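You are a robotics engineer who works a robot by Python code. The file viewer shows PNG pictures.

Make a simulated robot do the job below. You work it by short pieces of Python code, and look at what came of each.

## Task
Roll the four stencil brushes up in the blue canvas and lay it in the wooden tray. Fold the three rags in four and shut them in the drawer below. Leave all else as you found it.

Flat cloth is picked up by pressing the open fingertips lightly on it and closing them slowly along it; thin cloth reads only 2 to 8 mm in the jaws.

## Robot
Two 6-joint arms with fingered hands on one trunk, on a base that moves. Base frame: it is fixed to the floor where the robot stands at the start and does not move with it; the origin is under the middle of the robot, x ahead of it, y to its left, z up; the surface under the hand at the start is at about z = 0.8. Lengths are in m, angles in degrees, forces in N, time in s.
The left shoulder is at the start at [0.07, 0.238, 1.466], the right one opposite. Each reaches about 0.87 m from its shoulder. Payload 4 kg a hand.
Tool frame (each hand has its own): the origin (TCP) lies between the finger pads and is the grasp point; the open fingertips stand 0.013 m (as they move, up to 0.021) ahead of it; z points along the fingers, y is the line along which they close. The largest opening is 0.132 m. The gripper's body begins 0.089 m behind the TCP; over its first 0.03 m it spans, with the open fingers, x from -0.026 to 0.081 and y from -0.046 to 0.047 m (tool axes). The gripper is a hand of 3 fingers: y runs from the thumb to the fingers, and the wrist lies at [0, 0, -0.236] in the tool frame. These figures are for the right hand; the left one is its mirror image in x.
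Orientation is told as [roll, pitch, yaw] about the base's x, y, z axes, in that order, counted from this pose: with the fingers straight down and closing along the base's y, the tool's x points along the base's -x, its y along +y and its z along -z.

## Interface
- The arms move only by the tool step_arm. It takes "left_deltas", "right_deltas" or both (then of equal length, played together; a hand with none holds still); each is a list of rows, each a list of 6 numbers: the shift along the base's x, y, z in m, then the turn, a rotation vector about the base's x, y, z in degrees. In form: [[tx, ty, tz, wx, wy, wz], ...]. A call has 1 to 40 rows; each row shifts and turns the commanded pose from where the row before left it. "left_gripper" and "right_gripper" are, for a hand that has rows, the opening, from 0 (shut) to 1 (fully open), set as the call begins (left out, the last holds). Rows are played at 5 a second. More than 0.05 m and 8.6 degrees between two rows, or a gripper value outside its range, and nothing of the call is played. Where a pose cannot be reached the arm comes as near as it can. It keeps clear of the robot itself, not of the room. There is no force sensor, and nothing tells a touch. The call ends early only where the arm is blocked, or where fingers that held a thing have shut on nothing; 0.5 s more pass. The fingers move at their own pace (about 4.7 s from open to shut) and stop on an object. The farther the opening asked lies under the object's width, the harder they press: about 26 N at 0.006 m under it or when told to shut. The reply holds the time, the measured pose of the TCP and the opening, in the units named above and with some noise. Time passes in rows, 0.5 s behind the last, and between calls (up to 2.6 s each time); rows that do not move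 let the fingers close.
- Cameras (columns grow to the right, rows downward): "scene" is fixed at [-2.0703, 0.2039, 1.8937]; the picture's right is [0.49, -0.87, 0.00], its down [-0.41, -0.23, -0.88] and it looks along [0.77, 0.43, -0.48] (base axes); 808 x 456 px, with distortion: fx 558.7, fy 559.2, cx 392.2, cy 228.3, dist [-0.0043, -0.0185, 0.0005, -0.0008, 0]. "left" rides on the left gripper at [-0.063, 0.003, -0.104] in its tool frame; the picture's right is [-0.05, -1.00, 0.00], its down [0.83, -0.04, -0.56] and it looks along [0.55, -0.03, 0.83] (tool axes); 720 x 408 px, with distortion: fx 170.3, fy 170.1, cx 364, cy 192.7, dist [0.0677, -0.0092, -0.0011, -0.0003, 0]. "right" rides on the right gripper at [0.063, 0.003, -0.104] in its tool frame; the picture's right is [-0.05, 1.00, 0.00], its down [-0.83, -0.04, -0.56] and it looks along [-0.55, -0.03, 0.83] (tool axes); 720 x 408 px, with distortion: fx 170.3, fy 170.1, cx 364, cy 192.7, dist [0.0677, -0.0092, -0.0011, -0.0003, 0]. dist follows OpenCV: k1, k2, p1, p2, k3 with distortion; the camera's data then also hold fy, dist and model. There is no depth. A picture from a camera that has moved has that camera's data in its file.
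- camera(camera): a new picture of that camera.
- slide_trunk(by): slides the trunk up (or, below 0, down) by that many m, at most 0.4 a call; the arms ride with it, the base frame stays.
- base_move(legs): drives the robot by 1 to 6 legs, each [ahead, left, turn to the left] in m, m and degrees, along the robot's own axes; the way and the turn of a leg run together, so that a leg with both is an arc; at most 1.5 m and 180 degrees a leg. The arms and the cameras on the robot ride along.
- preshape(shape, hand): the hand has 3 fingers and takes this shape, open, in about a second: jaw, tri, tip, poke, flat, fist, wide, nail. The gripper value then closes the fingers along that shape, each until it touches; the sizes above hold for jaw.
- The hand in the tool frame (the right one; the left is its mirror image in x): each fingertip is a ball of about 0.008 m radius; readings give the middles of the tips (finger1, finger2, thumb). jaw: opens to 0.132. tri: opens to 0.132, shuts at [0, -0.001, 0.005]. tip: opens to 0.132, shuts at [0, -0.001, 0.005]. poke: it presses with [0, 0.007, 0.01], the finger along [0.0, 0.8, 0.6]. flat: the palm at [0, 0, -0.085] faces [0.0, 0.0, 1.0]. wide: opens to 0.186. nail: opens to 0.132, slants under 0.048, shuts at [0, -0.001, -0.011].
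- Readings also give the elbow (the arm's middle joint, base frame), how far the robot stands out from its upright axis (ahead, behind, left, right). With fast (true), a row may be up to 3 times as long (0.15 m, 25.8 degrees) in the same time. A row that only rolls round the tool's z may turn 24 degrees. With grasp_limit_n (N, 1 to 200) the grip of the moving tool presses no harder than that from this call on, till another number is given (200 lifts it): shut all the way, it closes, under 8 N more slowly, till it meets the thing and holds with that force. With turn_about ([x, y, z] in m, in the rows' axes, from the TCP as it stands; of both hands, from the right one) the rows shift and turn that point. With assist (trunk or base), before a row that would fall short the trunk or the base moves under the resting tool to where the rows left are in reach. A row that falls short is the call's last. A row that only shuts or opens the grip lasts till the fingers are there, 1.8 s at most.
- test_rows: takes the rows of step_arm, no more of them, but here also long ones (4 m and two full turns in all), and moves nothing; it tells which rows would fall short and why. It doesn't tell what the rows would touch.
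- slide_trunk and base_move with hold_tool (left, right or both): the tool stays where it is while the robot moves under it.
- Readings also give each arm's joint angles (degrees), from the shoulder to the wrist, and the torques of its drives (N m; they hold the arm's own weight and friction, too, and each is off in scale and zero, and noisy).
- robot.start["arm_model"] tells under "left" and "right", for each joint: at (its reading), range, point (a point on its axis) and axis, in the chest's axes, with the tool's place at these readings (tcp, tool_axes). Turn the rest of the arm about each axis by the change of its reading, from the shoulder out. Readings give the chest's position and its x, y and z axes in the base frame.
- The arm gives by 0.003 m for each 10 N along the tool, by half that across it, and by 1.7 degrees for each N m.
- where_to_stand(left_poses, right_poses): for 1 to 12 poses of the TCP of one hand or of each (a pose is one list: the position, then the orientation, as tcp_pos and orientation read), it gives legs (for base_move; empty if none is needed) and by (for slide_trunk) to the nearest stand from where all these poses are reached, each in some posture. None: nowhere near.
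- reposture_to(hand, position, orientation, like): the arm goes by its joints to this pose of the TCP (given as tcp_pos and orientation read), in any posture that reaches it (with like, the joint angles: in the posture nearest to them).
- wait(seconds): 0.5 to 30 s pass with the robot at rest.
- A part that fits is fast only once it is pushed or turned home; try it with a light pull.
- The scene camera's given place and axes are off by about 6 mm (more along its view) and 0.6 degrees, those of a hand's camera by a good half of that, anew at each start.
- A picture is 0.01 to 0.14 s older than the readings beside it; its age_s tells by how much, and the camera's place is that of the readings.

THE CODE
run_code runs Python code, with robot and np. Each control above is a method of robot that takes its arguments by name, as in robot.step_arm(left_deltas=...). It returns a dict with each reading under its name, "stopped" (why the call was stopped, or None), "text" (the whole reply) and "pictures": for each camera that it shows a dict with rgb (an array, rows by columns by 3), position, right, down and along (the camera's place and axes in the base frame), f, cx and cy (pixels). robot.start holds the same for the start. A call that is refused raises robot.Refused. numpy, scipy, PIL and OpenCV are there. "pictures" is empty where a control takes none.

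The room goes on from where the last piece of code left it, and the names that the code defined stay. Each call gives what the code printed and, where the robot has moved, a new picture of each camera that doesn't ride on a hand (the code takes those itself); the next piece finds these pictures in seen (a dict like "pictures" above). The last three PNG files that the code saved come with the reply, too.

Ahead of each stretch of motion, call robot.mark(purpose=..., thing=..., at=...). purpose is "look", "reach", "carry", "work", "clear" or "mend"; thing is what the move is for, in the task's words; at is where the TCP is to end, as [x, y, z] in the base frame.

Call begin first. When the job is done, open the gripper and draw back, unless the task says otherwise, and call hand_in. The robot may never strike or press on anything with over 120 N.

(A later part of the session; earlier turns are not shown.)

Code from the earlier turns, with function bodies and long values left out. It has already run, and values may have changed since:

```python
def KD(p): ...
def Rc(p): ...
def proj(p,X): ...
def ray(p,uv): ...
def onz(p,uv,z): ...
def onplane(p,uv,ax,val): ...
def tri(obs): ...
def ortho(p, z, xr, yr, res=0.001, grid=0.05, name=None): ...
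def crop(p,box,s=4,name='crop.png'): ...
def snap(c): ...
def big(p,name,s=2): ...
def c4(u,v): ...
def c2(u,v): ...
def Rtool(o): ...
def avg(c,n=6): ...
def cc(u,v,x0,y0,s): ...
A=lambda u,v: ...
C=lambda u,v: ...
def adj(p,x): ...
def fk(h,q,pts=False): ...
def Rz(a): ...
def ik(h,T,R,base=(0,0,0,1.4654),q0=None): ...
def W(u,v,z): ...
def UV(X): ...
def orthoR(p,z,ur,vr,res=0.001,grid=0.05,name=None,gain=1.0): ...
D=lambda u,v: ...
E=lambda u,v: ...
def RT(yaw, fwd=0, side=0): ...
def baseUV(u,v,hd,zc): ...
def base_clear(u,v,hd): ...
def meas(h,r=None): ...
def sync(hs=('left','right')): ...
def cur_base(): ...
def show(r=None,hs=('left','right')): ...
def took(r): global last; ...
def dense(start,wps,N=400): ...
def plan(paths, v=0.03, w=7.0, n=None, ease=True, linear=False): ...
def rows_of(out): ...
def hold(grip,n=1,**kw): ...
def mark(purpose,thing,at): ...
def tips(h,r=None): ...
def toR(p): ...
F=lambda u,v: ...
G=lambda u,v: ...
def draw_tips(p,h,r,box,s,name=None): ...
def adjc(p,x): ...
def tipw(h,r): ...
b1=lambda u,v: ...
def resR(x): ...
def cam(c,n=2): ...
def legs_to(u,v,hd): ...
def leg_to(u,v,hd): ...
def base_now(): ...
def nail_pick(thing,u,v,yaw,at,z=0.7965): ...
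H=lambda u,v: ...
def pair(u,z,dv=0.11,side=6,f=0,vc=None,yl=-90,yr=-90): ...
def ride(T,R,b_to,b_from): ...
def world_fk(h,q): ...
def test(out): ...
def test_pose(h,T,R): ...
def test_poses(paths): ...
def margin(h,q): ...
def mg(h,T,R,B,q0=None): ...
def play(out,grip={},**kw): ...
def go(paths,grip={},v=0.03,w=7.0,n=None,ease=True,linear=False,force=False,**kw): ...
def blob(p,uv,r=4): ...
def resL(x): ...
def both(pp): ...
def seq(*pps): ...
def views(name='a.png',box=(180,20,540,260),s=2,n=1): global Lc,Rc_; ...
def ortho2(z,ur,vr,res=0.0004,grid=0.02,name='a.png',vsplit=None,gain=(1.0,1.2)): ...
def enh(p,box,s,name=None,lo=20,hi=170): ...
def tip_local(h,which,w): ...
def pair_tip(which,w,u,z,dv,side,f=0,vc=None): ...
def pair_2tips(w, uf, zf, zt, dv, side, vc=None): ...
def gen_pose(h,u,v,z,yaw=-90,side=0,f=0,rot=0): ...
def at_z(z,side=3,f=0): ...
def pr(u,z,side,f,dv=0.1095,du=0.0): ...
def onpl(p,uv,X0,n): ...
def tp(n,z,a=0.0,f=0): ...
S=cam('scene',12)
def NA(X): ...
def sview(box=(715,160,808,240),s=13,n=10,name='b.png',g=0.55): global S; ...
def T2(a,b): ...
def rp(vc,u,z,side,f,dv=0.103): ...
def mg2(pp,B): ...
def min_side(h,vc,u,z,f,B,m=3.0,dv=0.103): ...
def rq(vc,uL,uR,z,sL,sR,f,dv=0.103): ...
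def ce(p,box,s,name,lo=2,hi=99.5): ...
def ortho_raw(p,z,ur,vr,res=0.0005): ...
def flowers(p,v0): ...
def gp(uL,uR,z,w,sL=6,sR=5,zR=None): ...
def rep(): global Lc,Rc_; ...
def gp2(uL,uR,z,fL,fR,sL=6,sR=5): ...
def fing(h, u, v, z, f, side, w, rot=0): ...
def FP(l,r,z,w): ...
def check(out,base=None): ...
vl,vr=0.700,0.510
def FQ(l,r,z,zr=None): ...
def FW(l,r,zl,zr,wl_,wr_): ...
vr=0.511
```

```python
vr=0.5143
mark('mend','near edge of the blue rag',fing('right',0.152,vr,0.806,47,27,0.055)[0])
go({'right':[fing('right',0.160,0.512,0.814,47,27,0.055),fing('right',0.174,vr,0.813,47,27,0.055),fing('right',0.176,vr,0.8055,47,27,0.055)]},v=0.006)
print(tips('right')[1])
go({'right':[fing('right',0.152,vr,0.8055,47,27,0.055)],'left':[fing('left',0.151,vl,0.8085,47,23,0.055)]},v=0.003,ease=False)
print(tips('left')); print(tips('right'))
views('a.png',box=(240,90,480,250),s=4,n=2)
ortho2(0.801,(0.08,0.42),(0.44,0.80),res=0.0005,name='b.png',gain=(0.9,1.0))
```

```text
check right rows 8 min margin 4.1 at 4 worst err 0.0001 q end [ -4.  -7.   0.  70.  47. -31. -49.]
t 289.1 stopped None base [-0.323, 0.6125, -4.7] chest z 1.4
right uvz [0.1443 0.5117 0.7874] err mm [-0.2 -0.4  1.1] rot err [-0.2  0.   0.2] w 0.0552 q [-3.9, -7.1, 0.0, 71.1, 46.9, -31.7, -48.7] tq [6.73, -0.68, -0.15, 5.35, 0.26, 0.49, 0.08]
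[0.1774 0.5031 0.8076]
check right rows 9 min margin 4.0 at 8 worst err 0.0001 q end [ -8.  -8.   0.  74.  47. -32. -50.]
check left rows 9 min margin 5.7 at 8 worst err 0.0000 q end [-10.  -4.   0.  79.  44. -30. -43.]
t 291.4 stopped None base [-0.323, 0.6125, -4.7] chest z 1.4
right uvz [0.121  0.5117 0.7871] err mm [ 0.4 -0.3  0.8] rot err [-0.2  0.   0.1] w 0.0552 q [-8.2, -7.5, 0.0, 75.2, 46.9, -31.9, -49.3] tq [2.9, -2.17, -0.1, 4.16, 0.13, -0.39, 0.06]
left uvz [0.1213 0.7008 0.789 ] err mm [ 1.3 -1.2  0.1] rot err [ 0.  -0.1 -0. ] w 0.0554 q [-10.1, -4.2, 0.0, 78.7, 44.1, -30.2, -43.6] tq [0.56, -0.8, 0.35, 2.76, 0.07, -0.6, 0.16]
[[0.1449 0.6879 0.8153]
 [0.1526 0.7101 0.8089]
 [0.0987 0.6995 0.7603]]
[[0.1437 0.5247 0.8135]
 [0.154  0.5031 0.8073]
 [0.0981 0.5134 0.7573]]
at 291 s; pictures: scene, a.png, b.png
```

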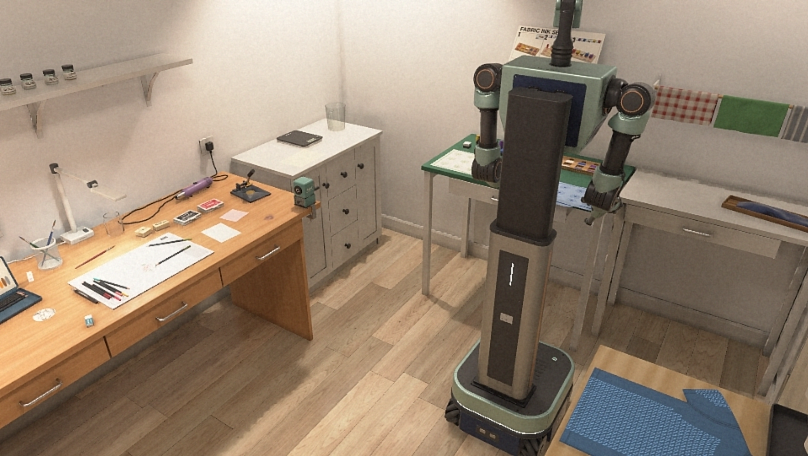

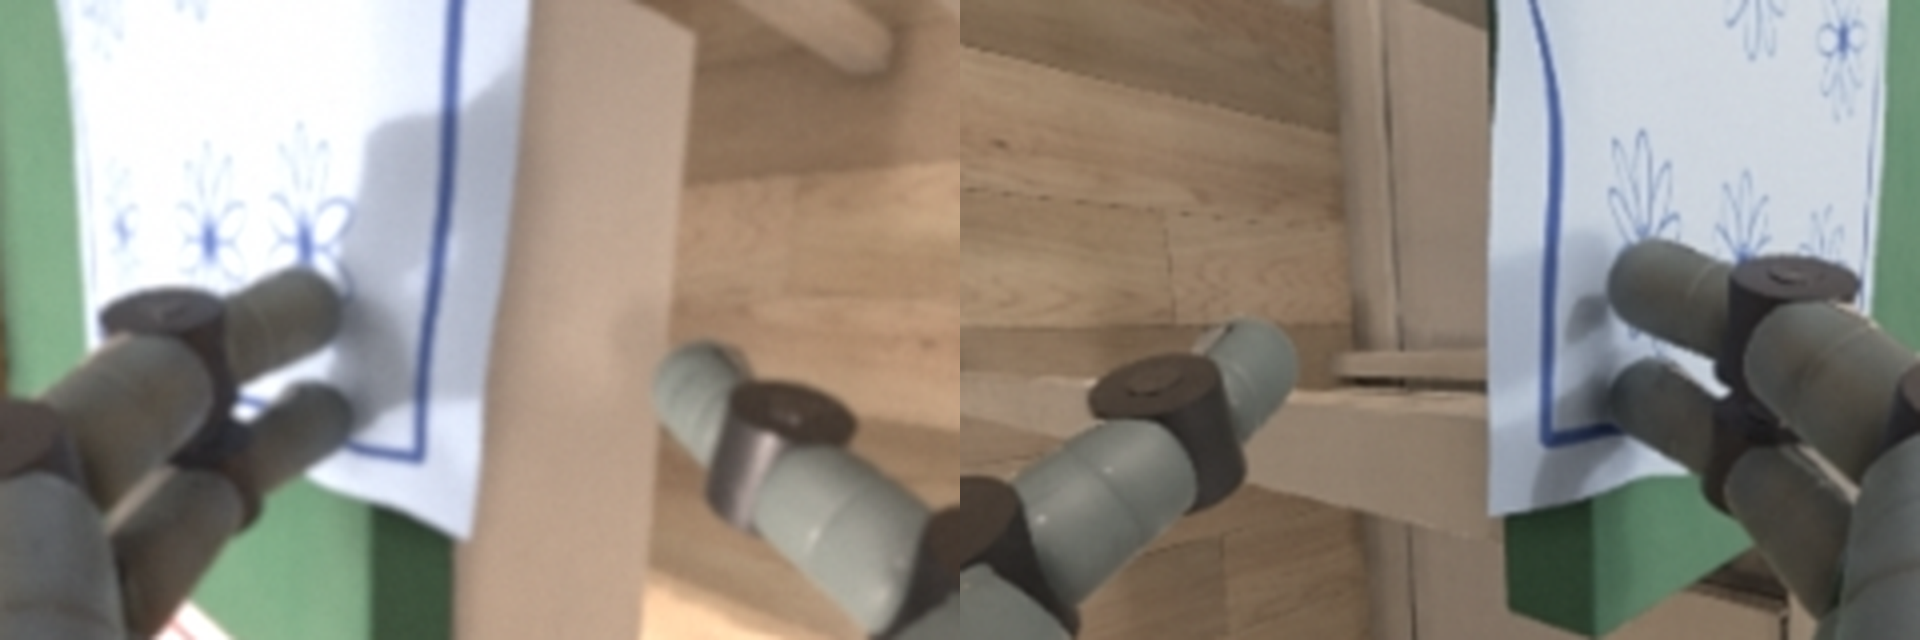

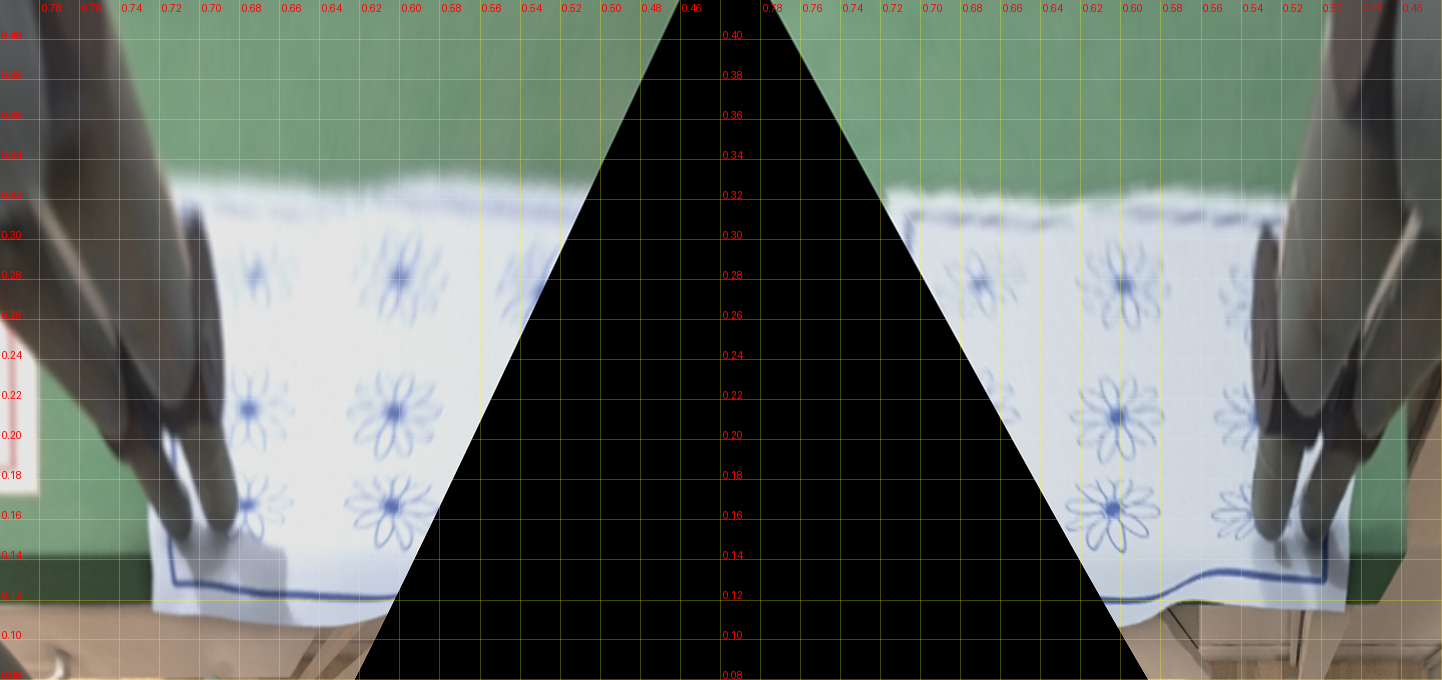

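```python
def pinchpose(h,u,v,z,f,side,rot=0):
    # pose with the thumb/outer-finger contact point at (u,v,z)
    _,R=gen_pose(h,0,0,0,side=side,f=f,rot=rot); xo=-0.006 if h=='right' else 0.006
    return (W(u,v,z)-R@np.array([xo,0,0.0045]),R)
PL=pinchpose('left',0.129,0.7065,0.803,51,23); PR=pinchpose('right',0.129,0.505,0.802,51,27)
mark('reach','near corners of the blue rag',PR[0])
go({'left':[PL],'right':[PR]},v=0.008,w=3)
print(tips('left')); print(tips('right'))
hold({'left':0.0,'right':0.0},n=11,grasp_limit_n=15)
print(tips('left')); print(tips('right'))
views('a.png',box=(240,90,480,250),s=4,n=2)
ortho2(0.801,(0.08,0.42),(0.44,0.80),res=0.0005,name='b.png',gain=(0.9,1.0))
```

```text
check left rows 5 min margin 5.6 at 3 worst err 0.0001 q end [-12.  -4.   0.  81.  48. -29. -48.]
check right rows 5 min margin 4.0 at 0 worst err 0.0001 q end [-10.  -8.   0.  78.  51. -31. -54.]
t 292.9 stopped None base [-0.3231, 0.6125, -4.7] chest z 1.3999
left uvz [0.1233 0.7014 0.8056] err mm [-0.7 -1.3 -1.5] rot err [ 0.1  0.5 -0.2] w 0.0552 q [-11.8, -4.3, 0.0, 81.6, 47.0, -29.0, -47.3] tq [3.85, -0.63, 0.32, 5.63, 0.45, 0.21, 0.1]
right uvz [0.124  0.508  0.8059] err mm [ 0.2 -0.3 -0.3] rot err [0.2 0.2 0.2] w 0.0546 q [-9.9, -7.1, 0.0, 78.5, 51.4, -31.2, -53.8] tq [4.8, -1.65, -0.13, 6.53, 0.47, 0.23, -0.01]
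[[0.1453 0.6884 0.8333]
 [0.1528 0.7109 0.826 ]
 [0.1024 0.7003 0.7756]]
[[0.1449 0.5209 0.8339]
 [0.1533 0.5002 0.8269]
 [0.1031 0.5099 0.7747]]
t 300.0 stopped None base [-0.323, 0.6125, -4.7] chest z 1.3999
left uvz [0.1234 0.7015 0.8056] err mm [-0.5 -1.2 -1.5] rot err [ 0.1  0.4 -0. ] w 0.0 q [-11.8, -4.3, 0.0, 81.6, 47.1, -29.0, -47.3] tq [4.3, -1.16, 0.38, 5.54, 0.4, 0.21, 0.11]
right uvz [0.1235 0.5083 0.806 ] err mm [-0.2 -0.  -0.2] rot err [0.2 0.2 0.2] w 0.0 q [-10.0, -7.2, 0.0, 78.6, 51.3, -31.2, -53.8] tq [5.25, -2.04, -0.15, 6.43, 0.41, 0.19, 0.03]
[[0.1244 0.6884 0.8071]
 [0.133  0.71   0.8004]
 [0.125  0.7    0.8027]]
[[0.124  0.521  0.8084]
 [0.1338 0.5003 0.8012]
 [0.1259 0.5101 0.8034]]
at 300 s; pictures: scene, a.png, b.png
```

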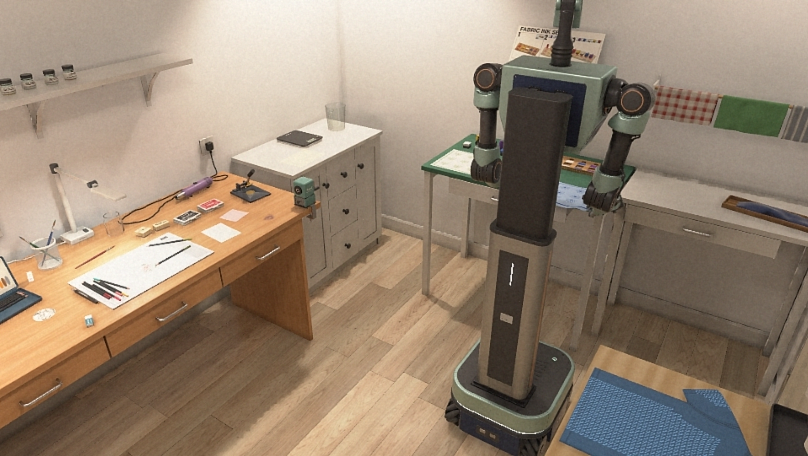

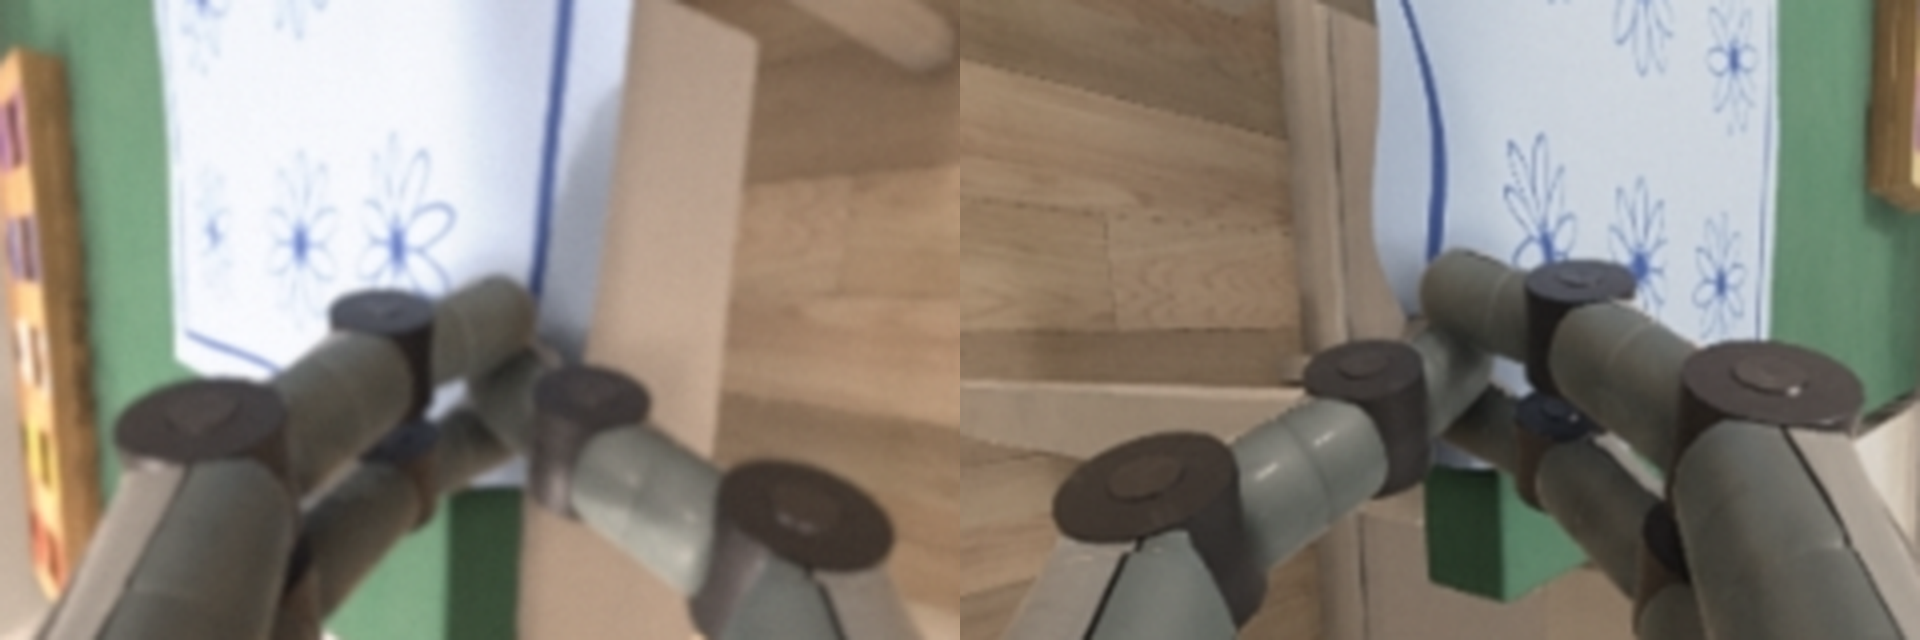

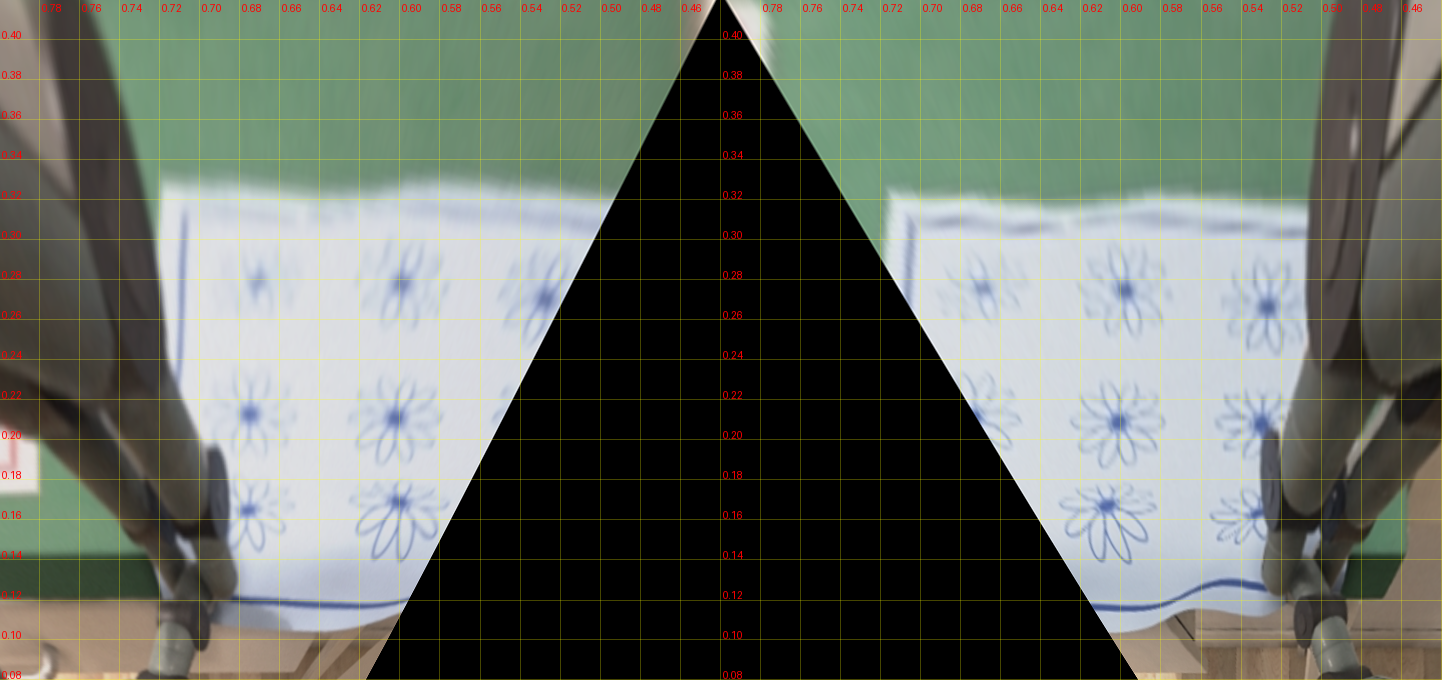

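```python
Lc=cam('left',8); Rc_=cam('right',8)
ce(Rc_,(290,110,430,230),9,'a.png'); ce(Lc,(300,110,440,230),9,'b.png')
sview((545,170,625,225),16,10,'c.png',g=0.8)
```

```text
at 304 s; pictures: a.png, b.png, c.png
```

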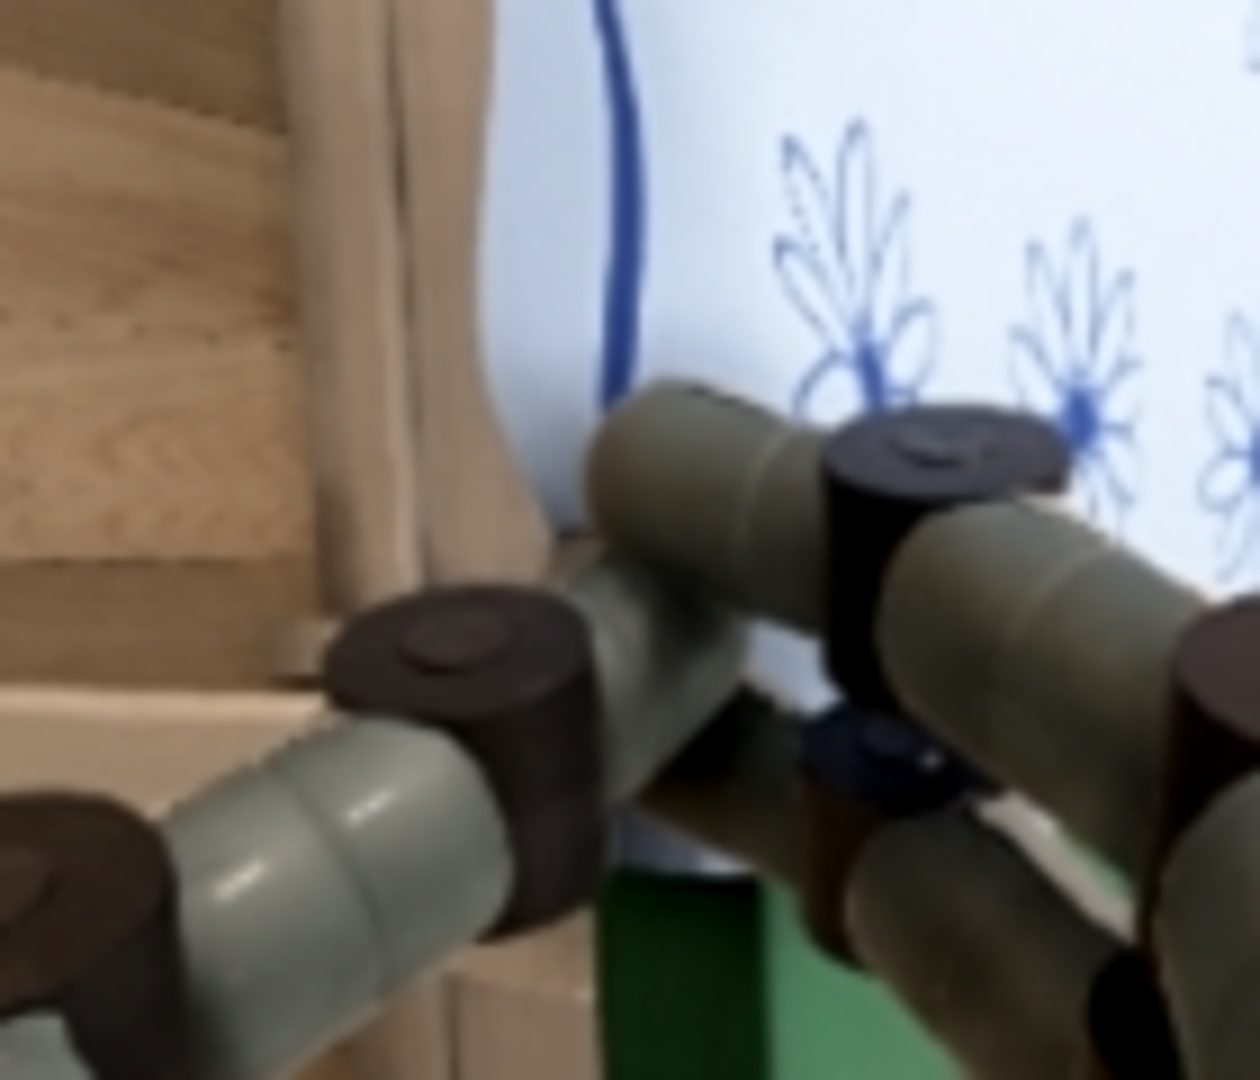

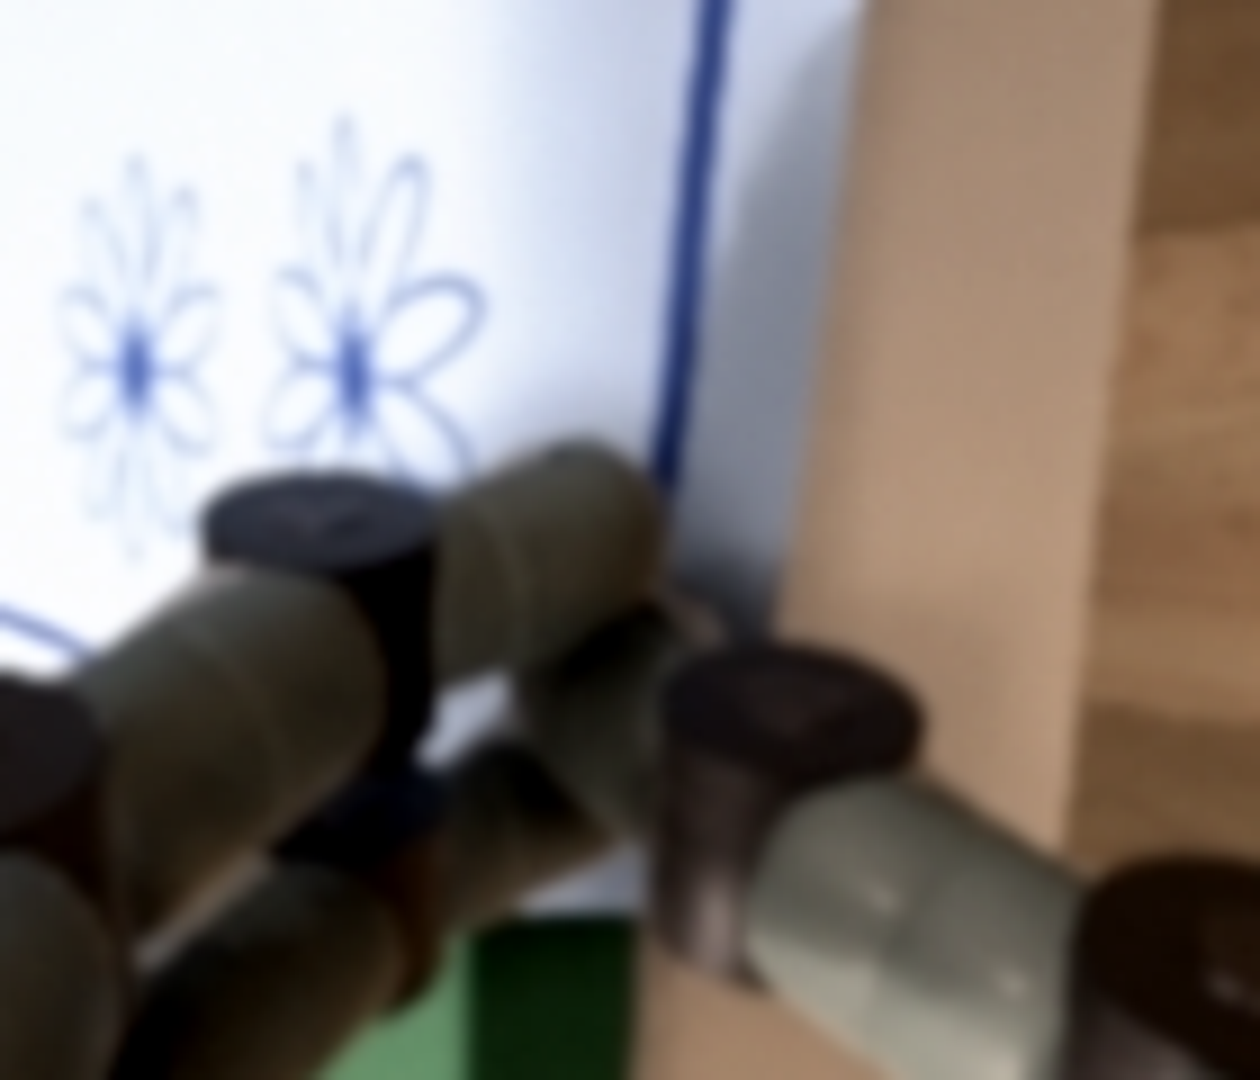

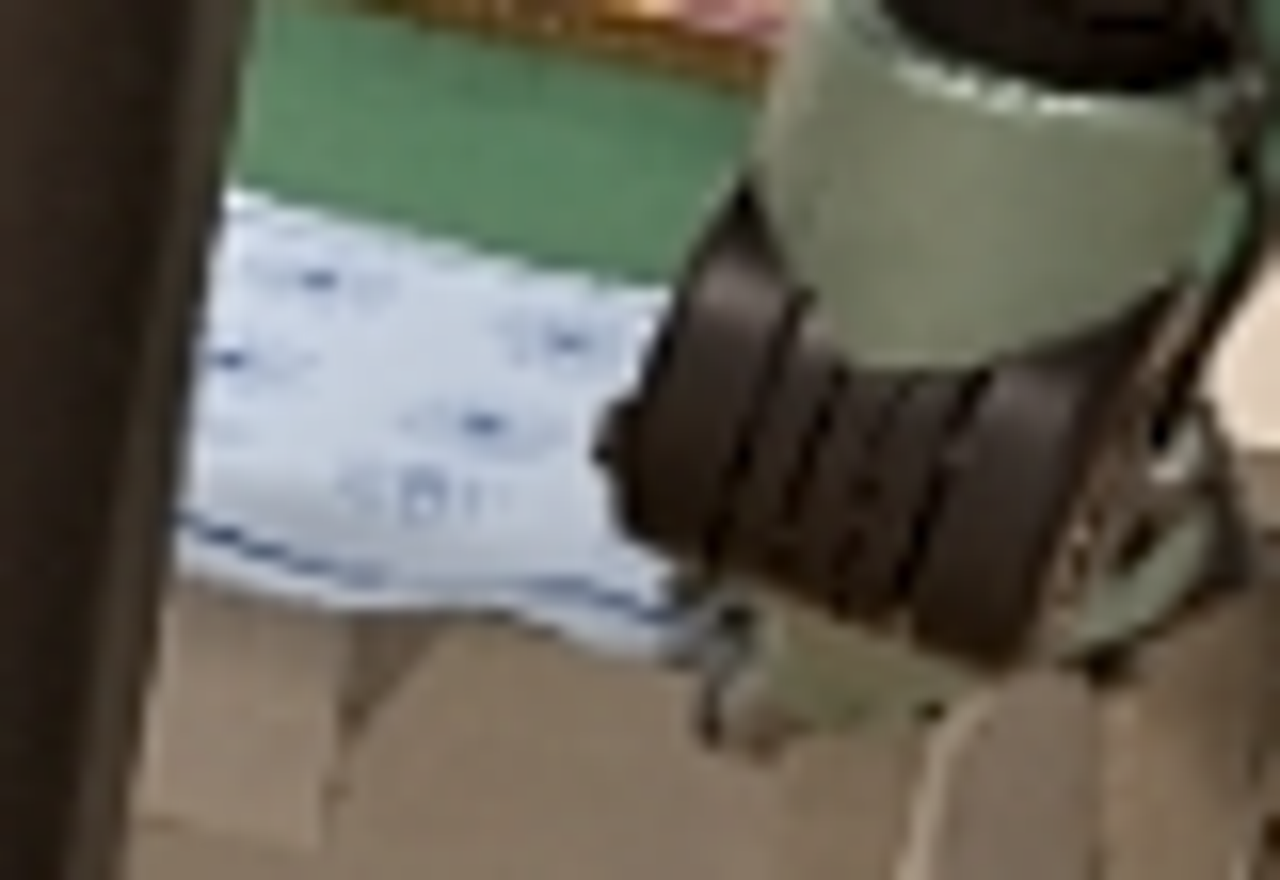

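```python
mark('mend','near corners of the blue rag',PR[0])
L0,R0_=Lc,Rc_
hold({'left':0.055,'right':0.055},n=9)
print(tips('left')); print(tips('right'))
views('a.png',box=(240,90,480,270),s=4,n=4)
ortho2(0.801,(0.08,0.42),(0.44,0.80),res=0.0005,name='b.png',gain=(0.9,1.0))
sview((545,170,625,225),16,10,'c.png',g=0.8)
L1,R1,S1=Lc,Rc_,S
```

```text
t 307.2 stopped None base [-0.323, 0.6125, -4.7] chest z 1.3999
left uvz [0.1234 0.7015 0.8056] err mm [-0.5 -1.2 -1.5] rot err [ 0.1  0.4 -0. ] w 0.0543 q [-11.8, -4.3, 0.0, 81.6, 47.1, -29.0, -47.3] tq [4.27, -1.18, 0.35, 5.56, 0.4, 0.23, 0.1]
right uvz [0.1235 0.5083 0.806 ] err mm [-0.2 -0.  -0.2] rot err [0.2 0.3 0.3] w 0.0546 q [-10.0, -7.2, 0.0, 78.6, 51.3, -31.2, -53.8] tq [5.25, -2.05, -0.18, 6.36, 0.4, 0.18, 0.04]
[[0.145  0.6883 0.8332]
 [0.1533 0.7111 0.826 ]
 [0.1036 0.6998 0.7752]]
[[0.1461 0.5214 0.8333]
 [0.1537 0.5002 0.8265]
 [0.1028 0.5094 0.7753]]
at 307 s; pictures: scene, a.png, b.png, c.png
```

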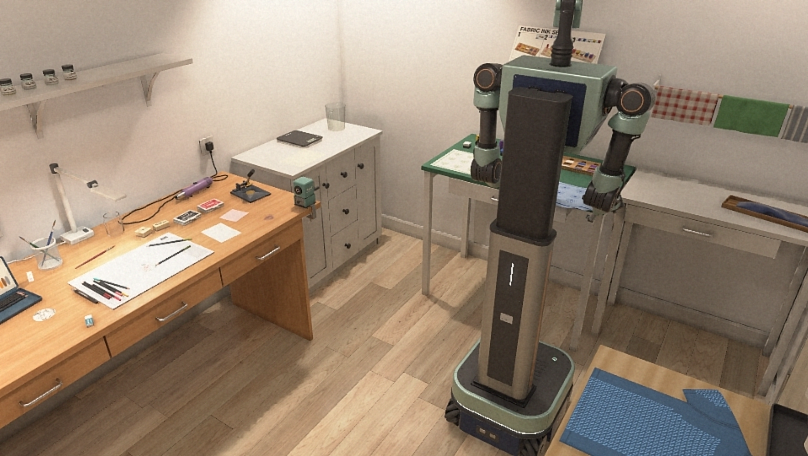

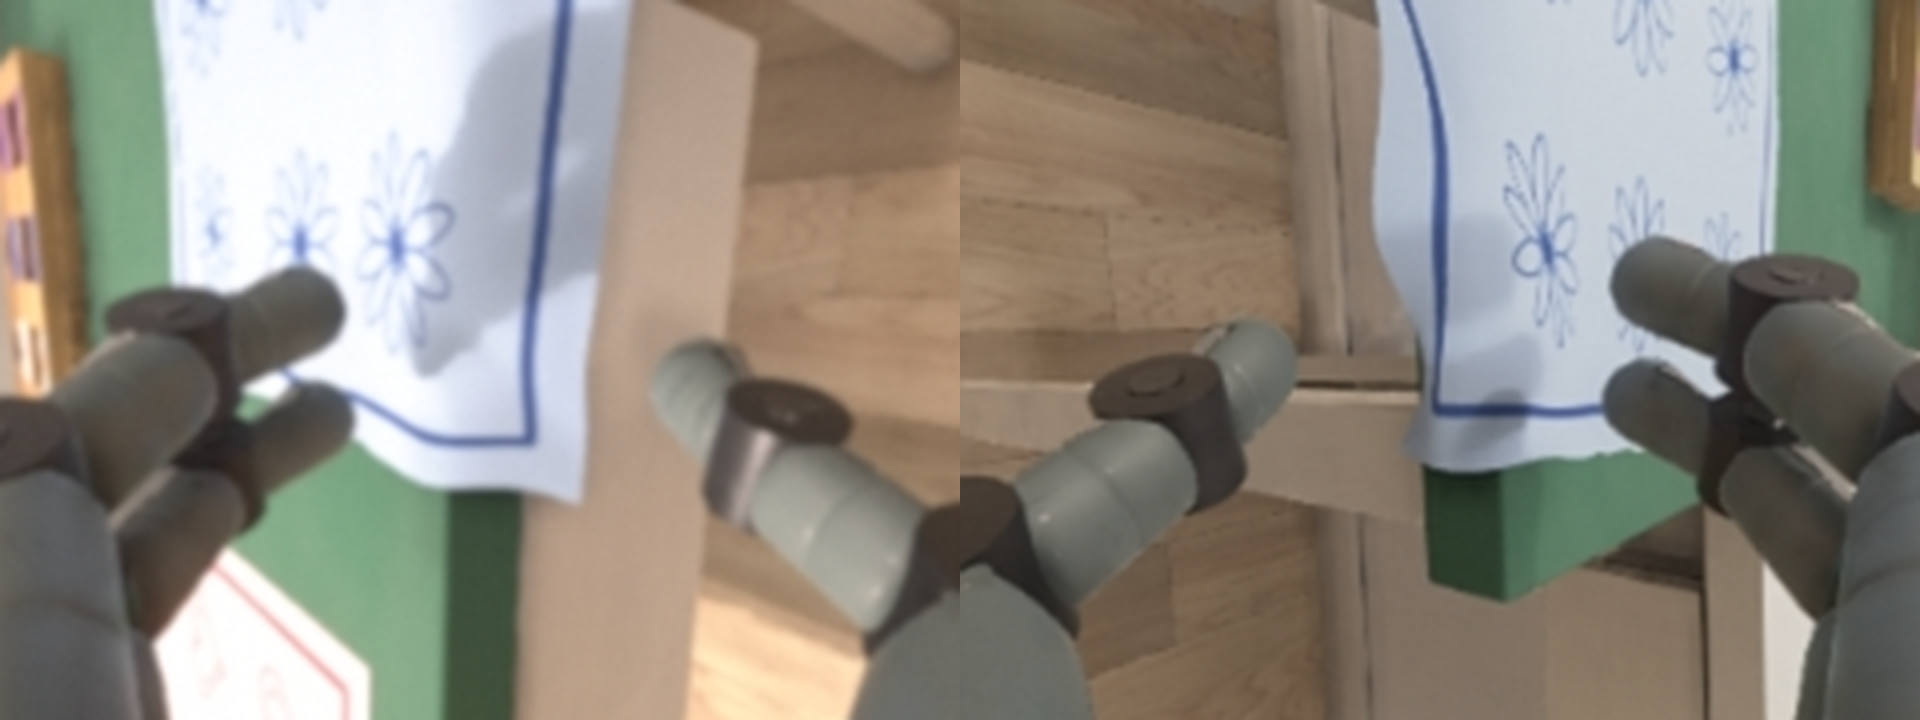

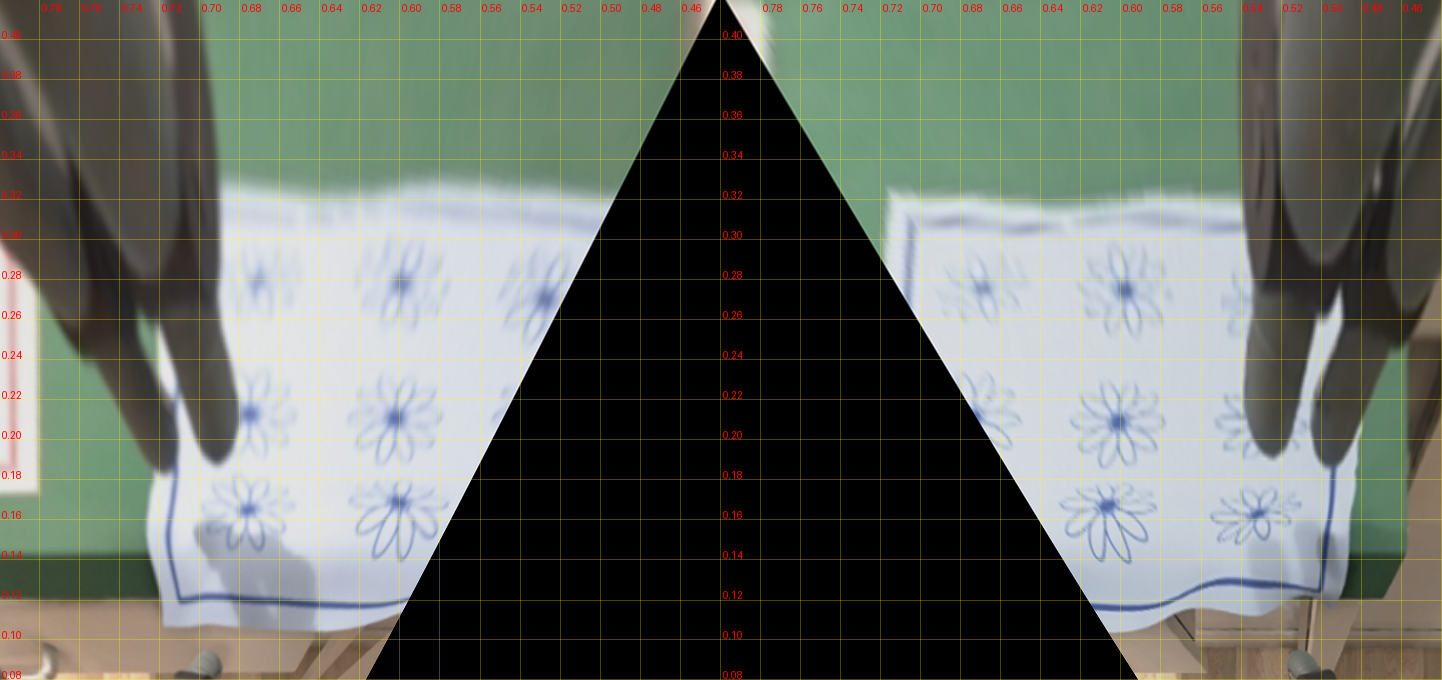

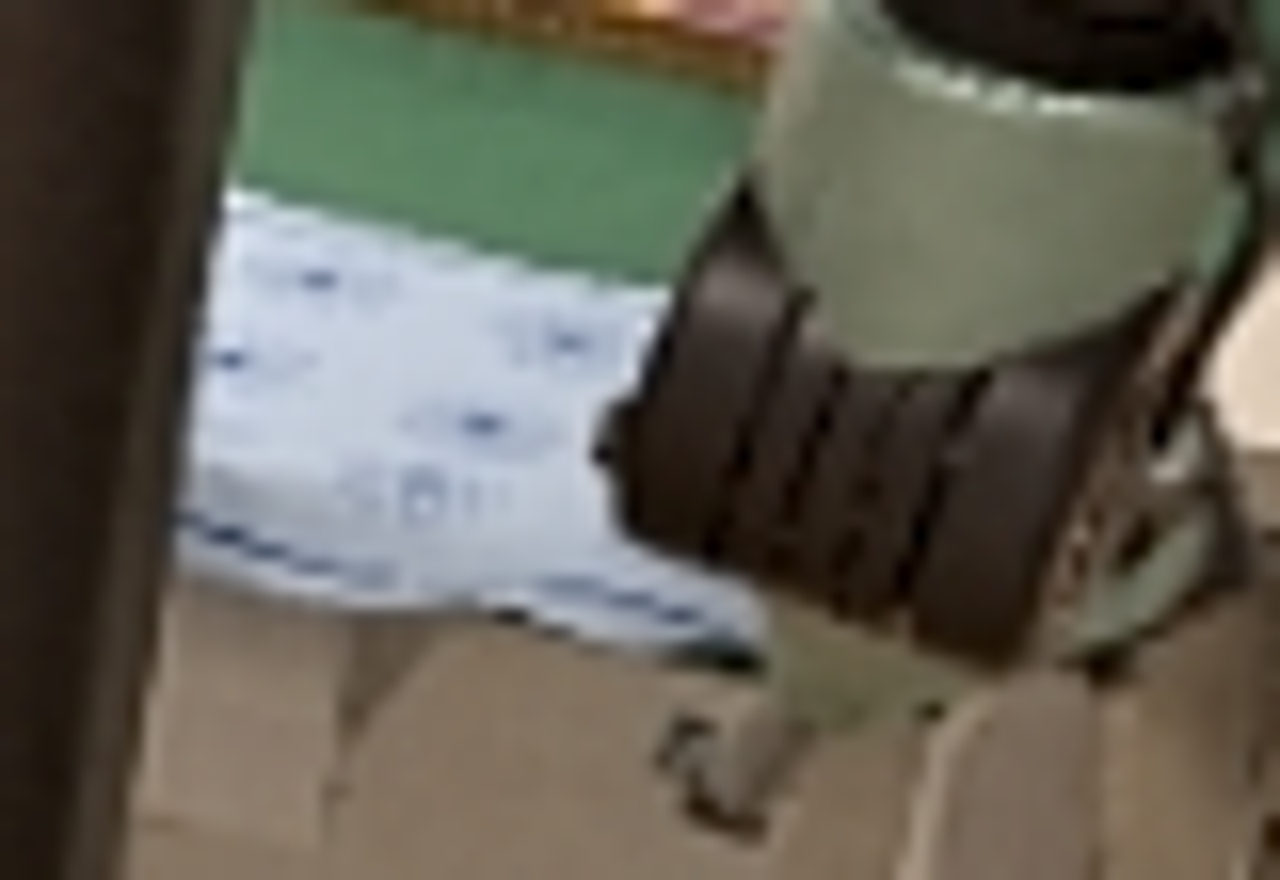

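```python
vl,vr=0.702,0.510
B=cur_base()
for f in (62,72,78):
    print(f,[next(((s,np.round(ik(h,*fing(h,0.151,v,0.808,f,s,0.055),B)[0]).tolist()) for s in range(0,40) if mg(h,*fing(h,0.151,v,0.808,f,s,0.055),B)>=4),None) for h,v in (('left',vl),('right',vr))])
go(seq(FW((0.148,60,22),(0.148,60,26),0.824,0.824,0.055,0.055),FW((0.150,70,21),(0.150,70,25),0.816,0.815,0.055,0.055),FW((0.152,72,21),(0.152,72,25),0.8085,0.807,0.055,0.055)),v=0.006,w=3.5)
print(tips('left')); print(tips('right'))
views('a.png',box=(240,90,480,270),s=4,n=4)
L2,R2=Lc,Rc_
```

```text
62 [(18, [-10.0, -6.0, 0.0, 67.0, 101.0, -16.0, -107.0]), (24, [-8.0, -8.0, 0.0, 64.0, 97.0, -22.0, -105.0])]
72 [(17, [-6.0, -5.0, 0.0, 53.0, 145.0, -27.0, -153.0]), (22, [-3.0, -8.0, 0.0, 50.0, 136.0, -30.0, -148.0])]
78 [(16, [-0.0, -5.0, 0.0, 41.0, 156.0, -39.0, -167.0]), (21, [2.0, -7.0, 0.0, 36.0, 150.0, -41.0, -164.0])]
check left rows 9 min margin 5.6 at 3 worst err 0.0001 q end [  -5.   -4.    0.   52.  137.  -30. -145.]
check right rows 9 min margin 4.2 at 0 worst err 0.0001 q end [  -2.   -6.    0.   48.  132.  -32. -144.]
t 309.9 stopped None base [-0.323, 0.6125, -4.7] chest z 1.4
left uvz [0.1322 0.7027 0.776 ] err mm [-0.3 -1.1 -1.5] rot err [-0.1  0.2  0. ] w 0.0549 q [-4.6, -3.9, 0.0, 52.3, 137.2, -29.9, -145.1] tq [4.96, -0.52, 0.33, 3.8, 0.36, -0.63, 0.09]
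right uvz [0.1319 0.508  0.7763] err mm [-0.   0.1  0.1] rot err [-0.  -0.  -0.1] w 0.0549 q [-2.4, -6.3, 0.0, 48.9, 132.1, -32.2, -143.5] tq [5.76, -2.47, -0.2, 4.92, 0.19, -0.76, 0.07]
[[0.1428 0.6895 0.8094]
 [0.1523 0.7135 0.8074]
 [0.1248 0.701  0.7404]]
[[0.1436 0.521  0.8097]
 [0.1525 0.4988 0.8075]
 [0.1237 0.509  0.7401]]
at 310 s; pictures: scene, a.png
```

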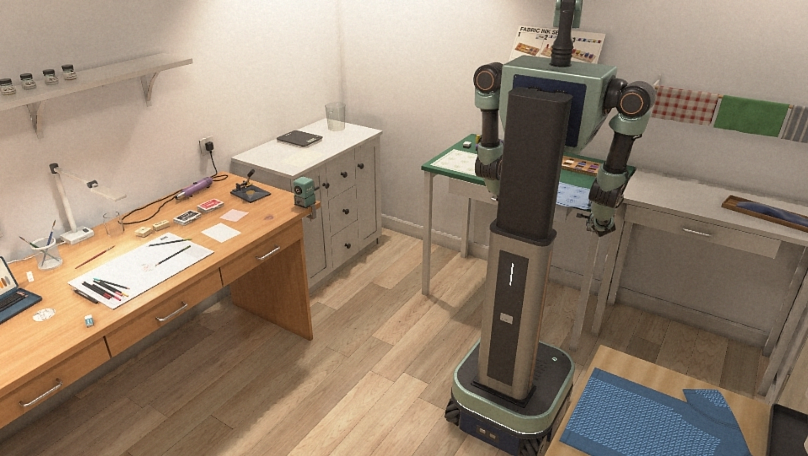

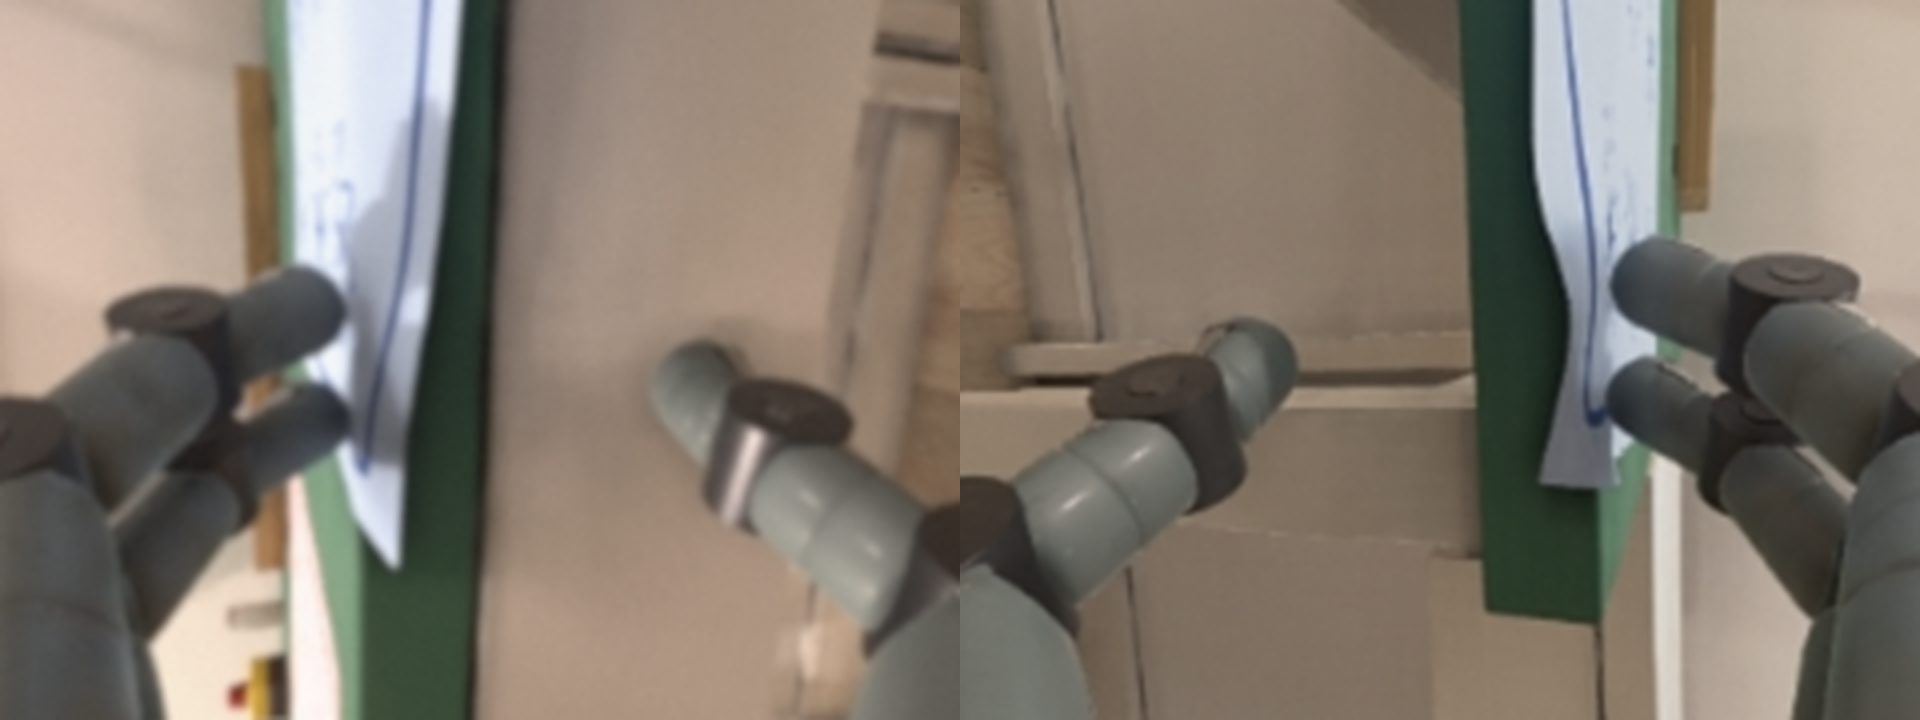

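```python
mark('reach','near corners of the blue rag',W(0.13,0.51,0.80))
go(seq(FW((0.150,72,21),(0.150,72,25),0.8090,0.8075,0.030,0.030),FW((0.1455,72,21),(0.1455,72,25),0.8092,0.8078,0.008,0.008)),grip={'left':0.008,'right':0.008},n=8,ease=False,linear=True)
print(tips('left')); print(tips('right'))
views('a.png',box=(280,110,440,230),s=6,n=4)
```

```text
check left rows 8 min margin 5.6 at 7 worst err 0.0001 q end [  -8.   -4.    0.   62.  129.  -26. -136.]
check right rows 8 min margin 4.8 at 7 worst err 0.0001 q end [  -6.   -7.    0.   58.  123.  -29. -134.]
t 312.2 stopped None base [-0.323, 0.6125, -4.7] chest z 1.4
left uvz [0.1338 0.7022 0.7989] err mm [ 0.6 -1.6 -1.7] rot err [-0.1  0.2  0. ] w 0.0081 q [-8.4, -4.3, 0.0, 61.8, 128.8, -26.0, -136.1] tq [2.97, -0.53, 0.34, 4.23, 0.32, -0.56, 0.07]
right uvz [0.1328 0.5073 0.7993] err mm [ 0.2 -0.6 -0.1] rot err [ 0.1  0.  -0.1] w 0.0076 q [-6.6, -6.7, 0.0, 59.1, 123.0, -28.6, -133.7] tq [5.76, -1.65, -0.19, 5.19, 0.38, -0.86, 0.0]
[[0.1362 0.6892 0.8081]
 [0.1452 0.7123 0.8074]
 [0.1329 0.7012 0.7906]]
[[0.1359 0.5202 0.8097]
 [0.1452 0.4984 0.8078]
 [0.1333 0.5089 0.7878]]
at 313 s; pictures: scene, a.png
```

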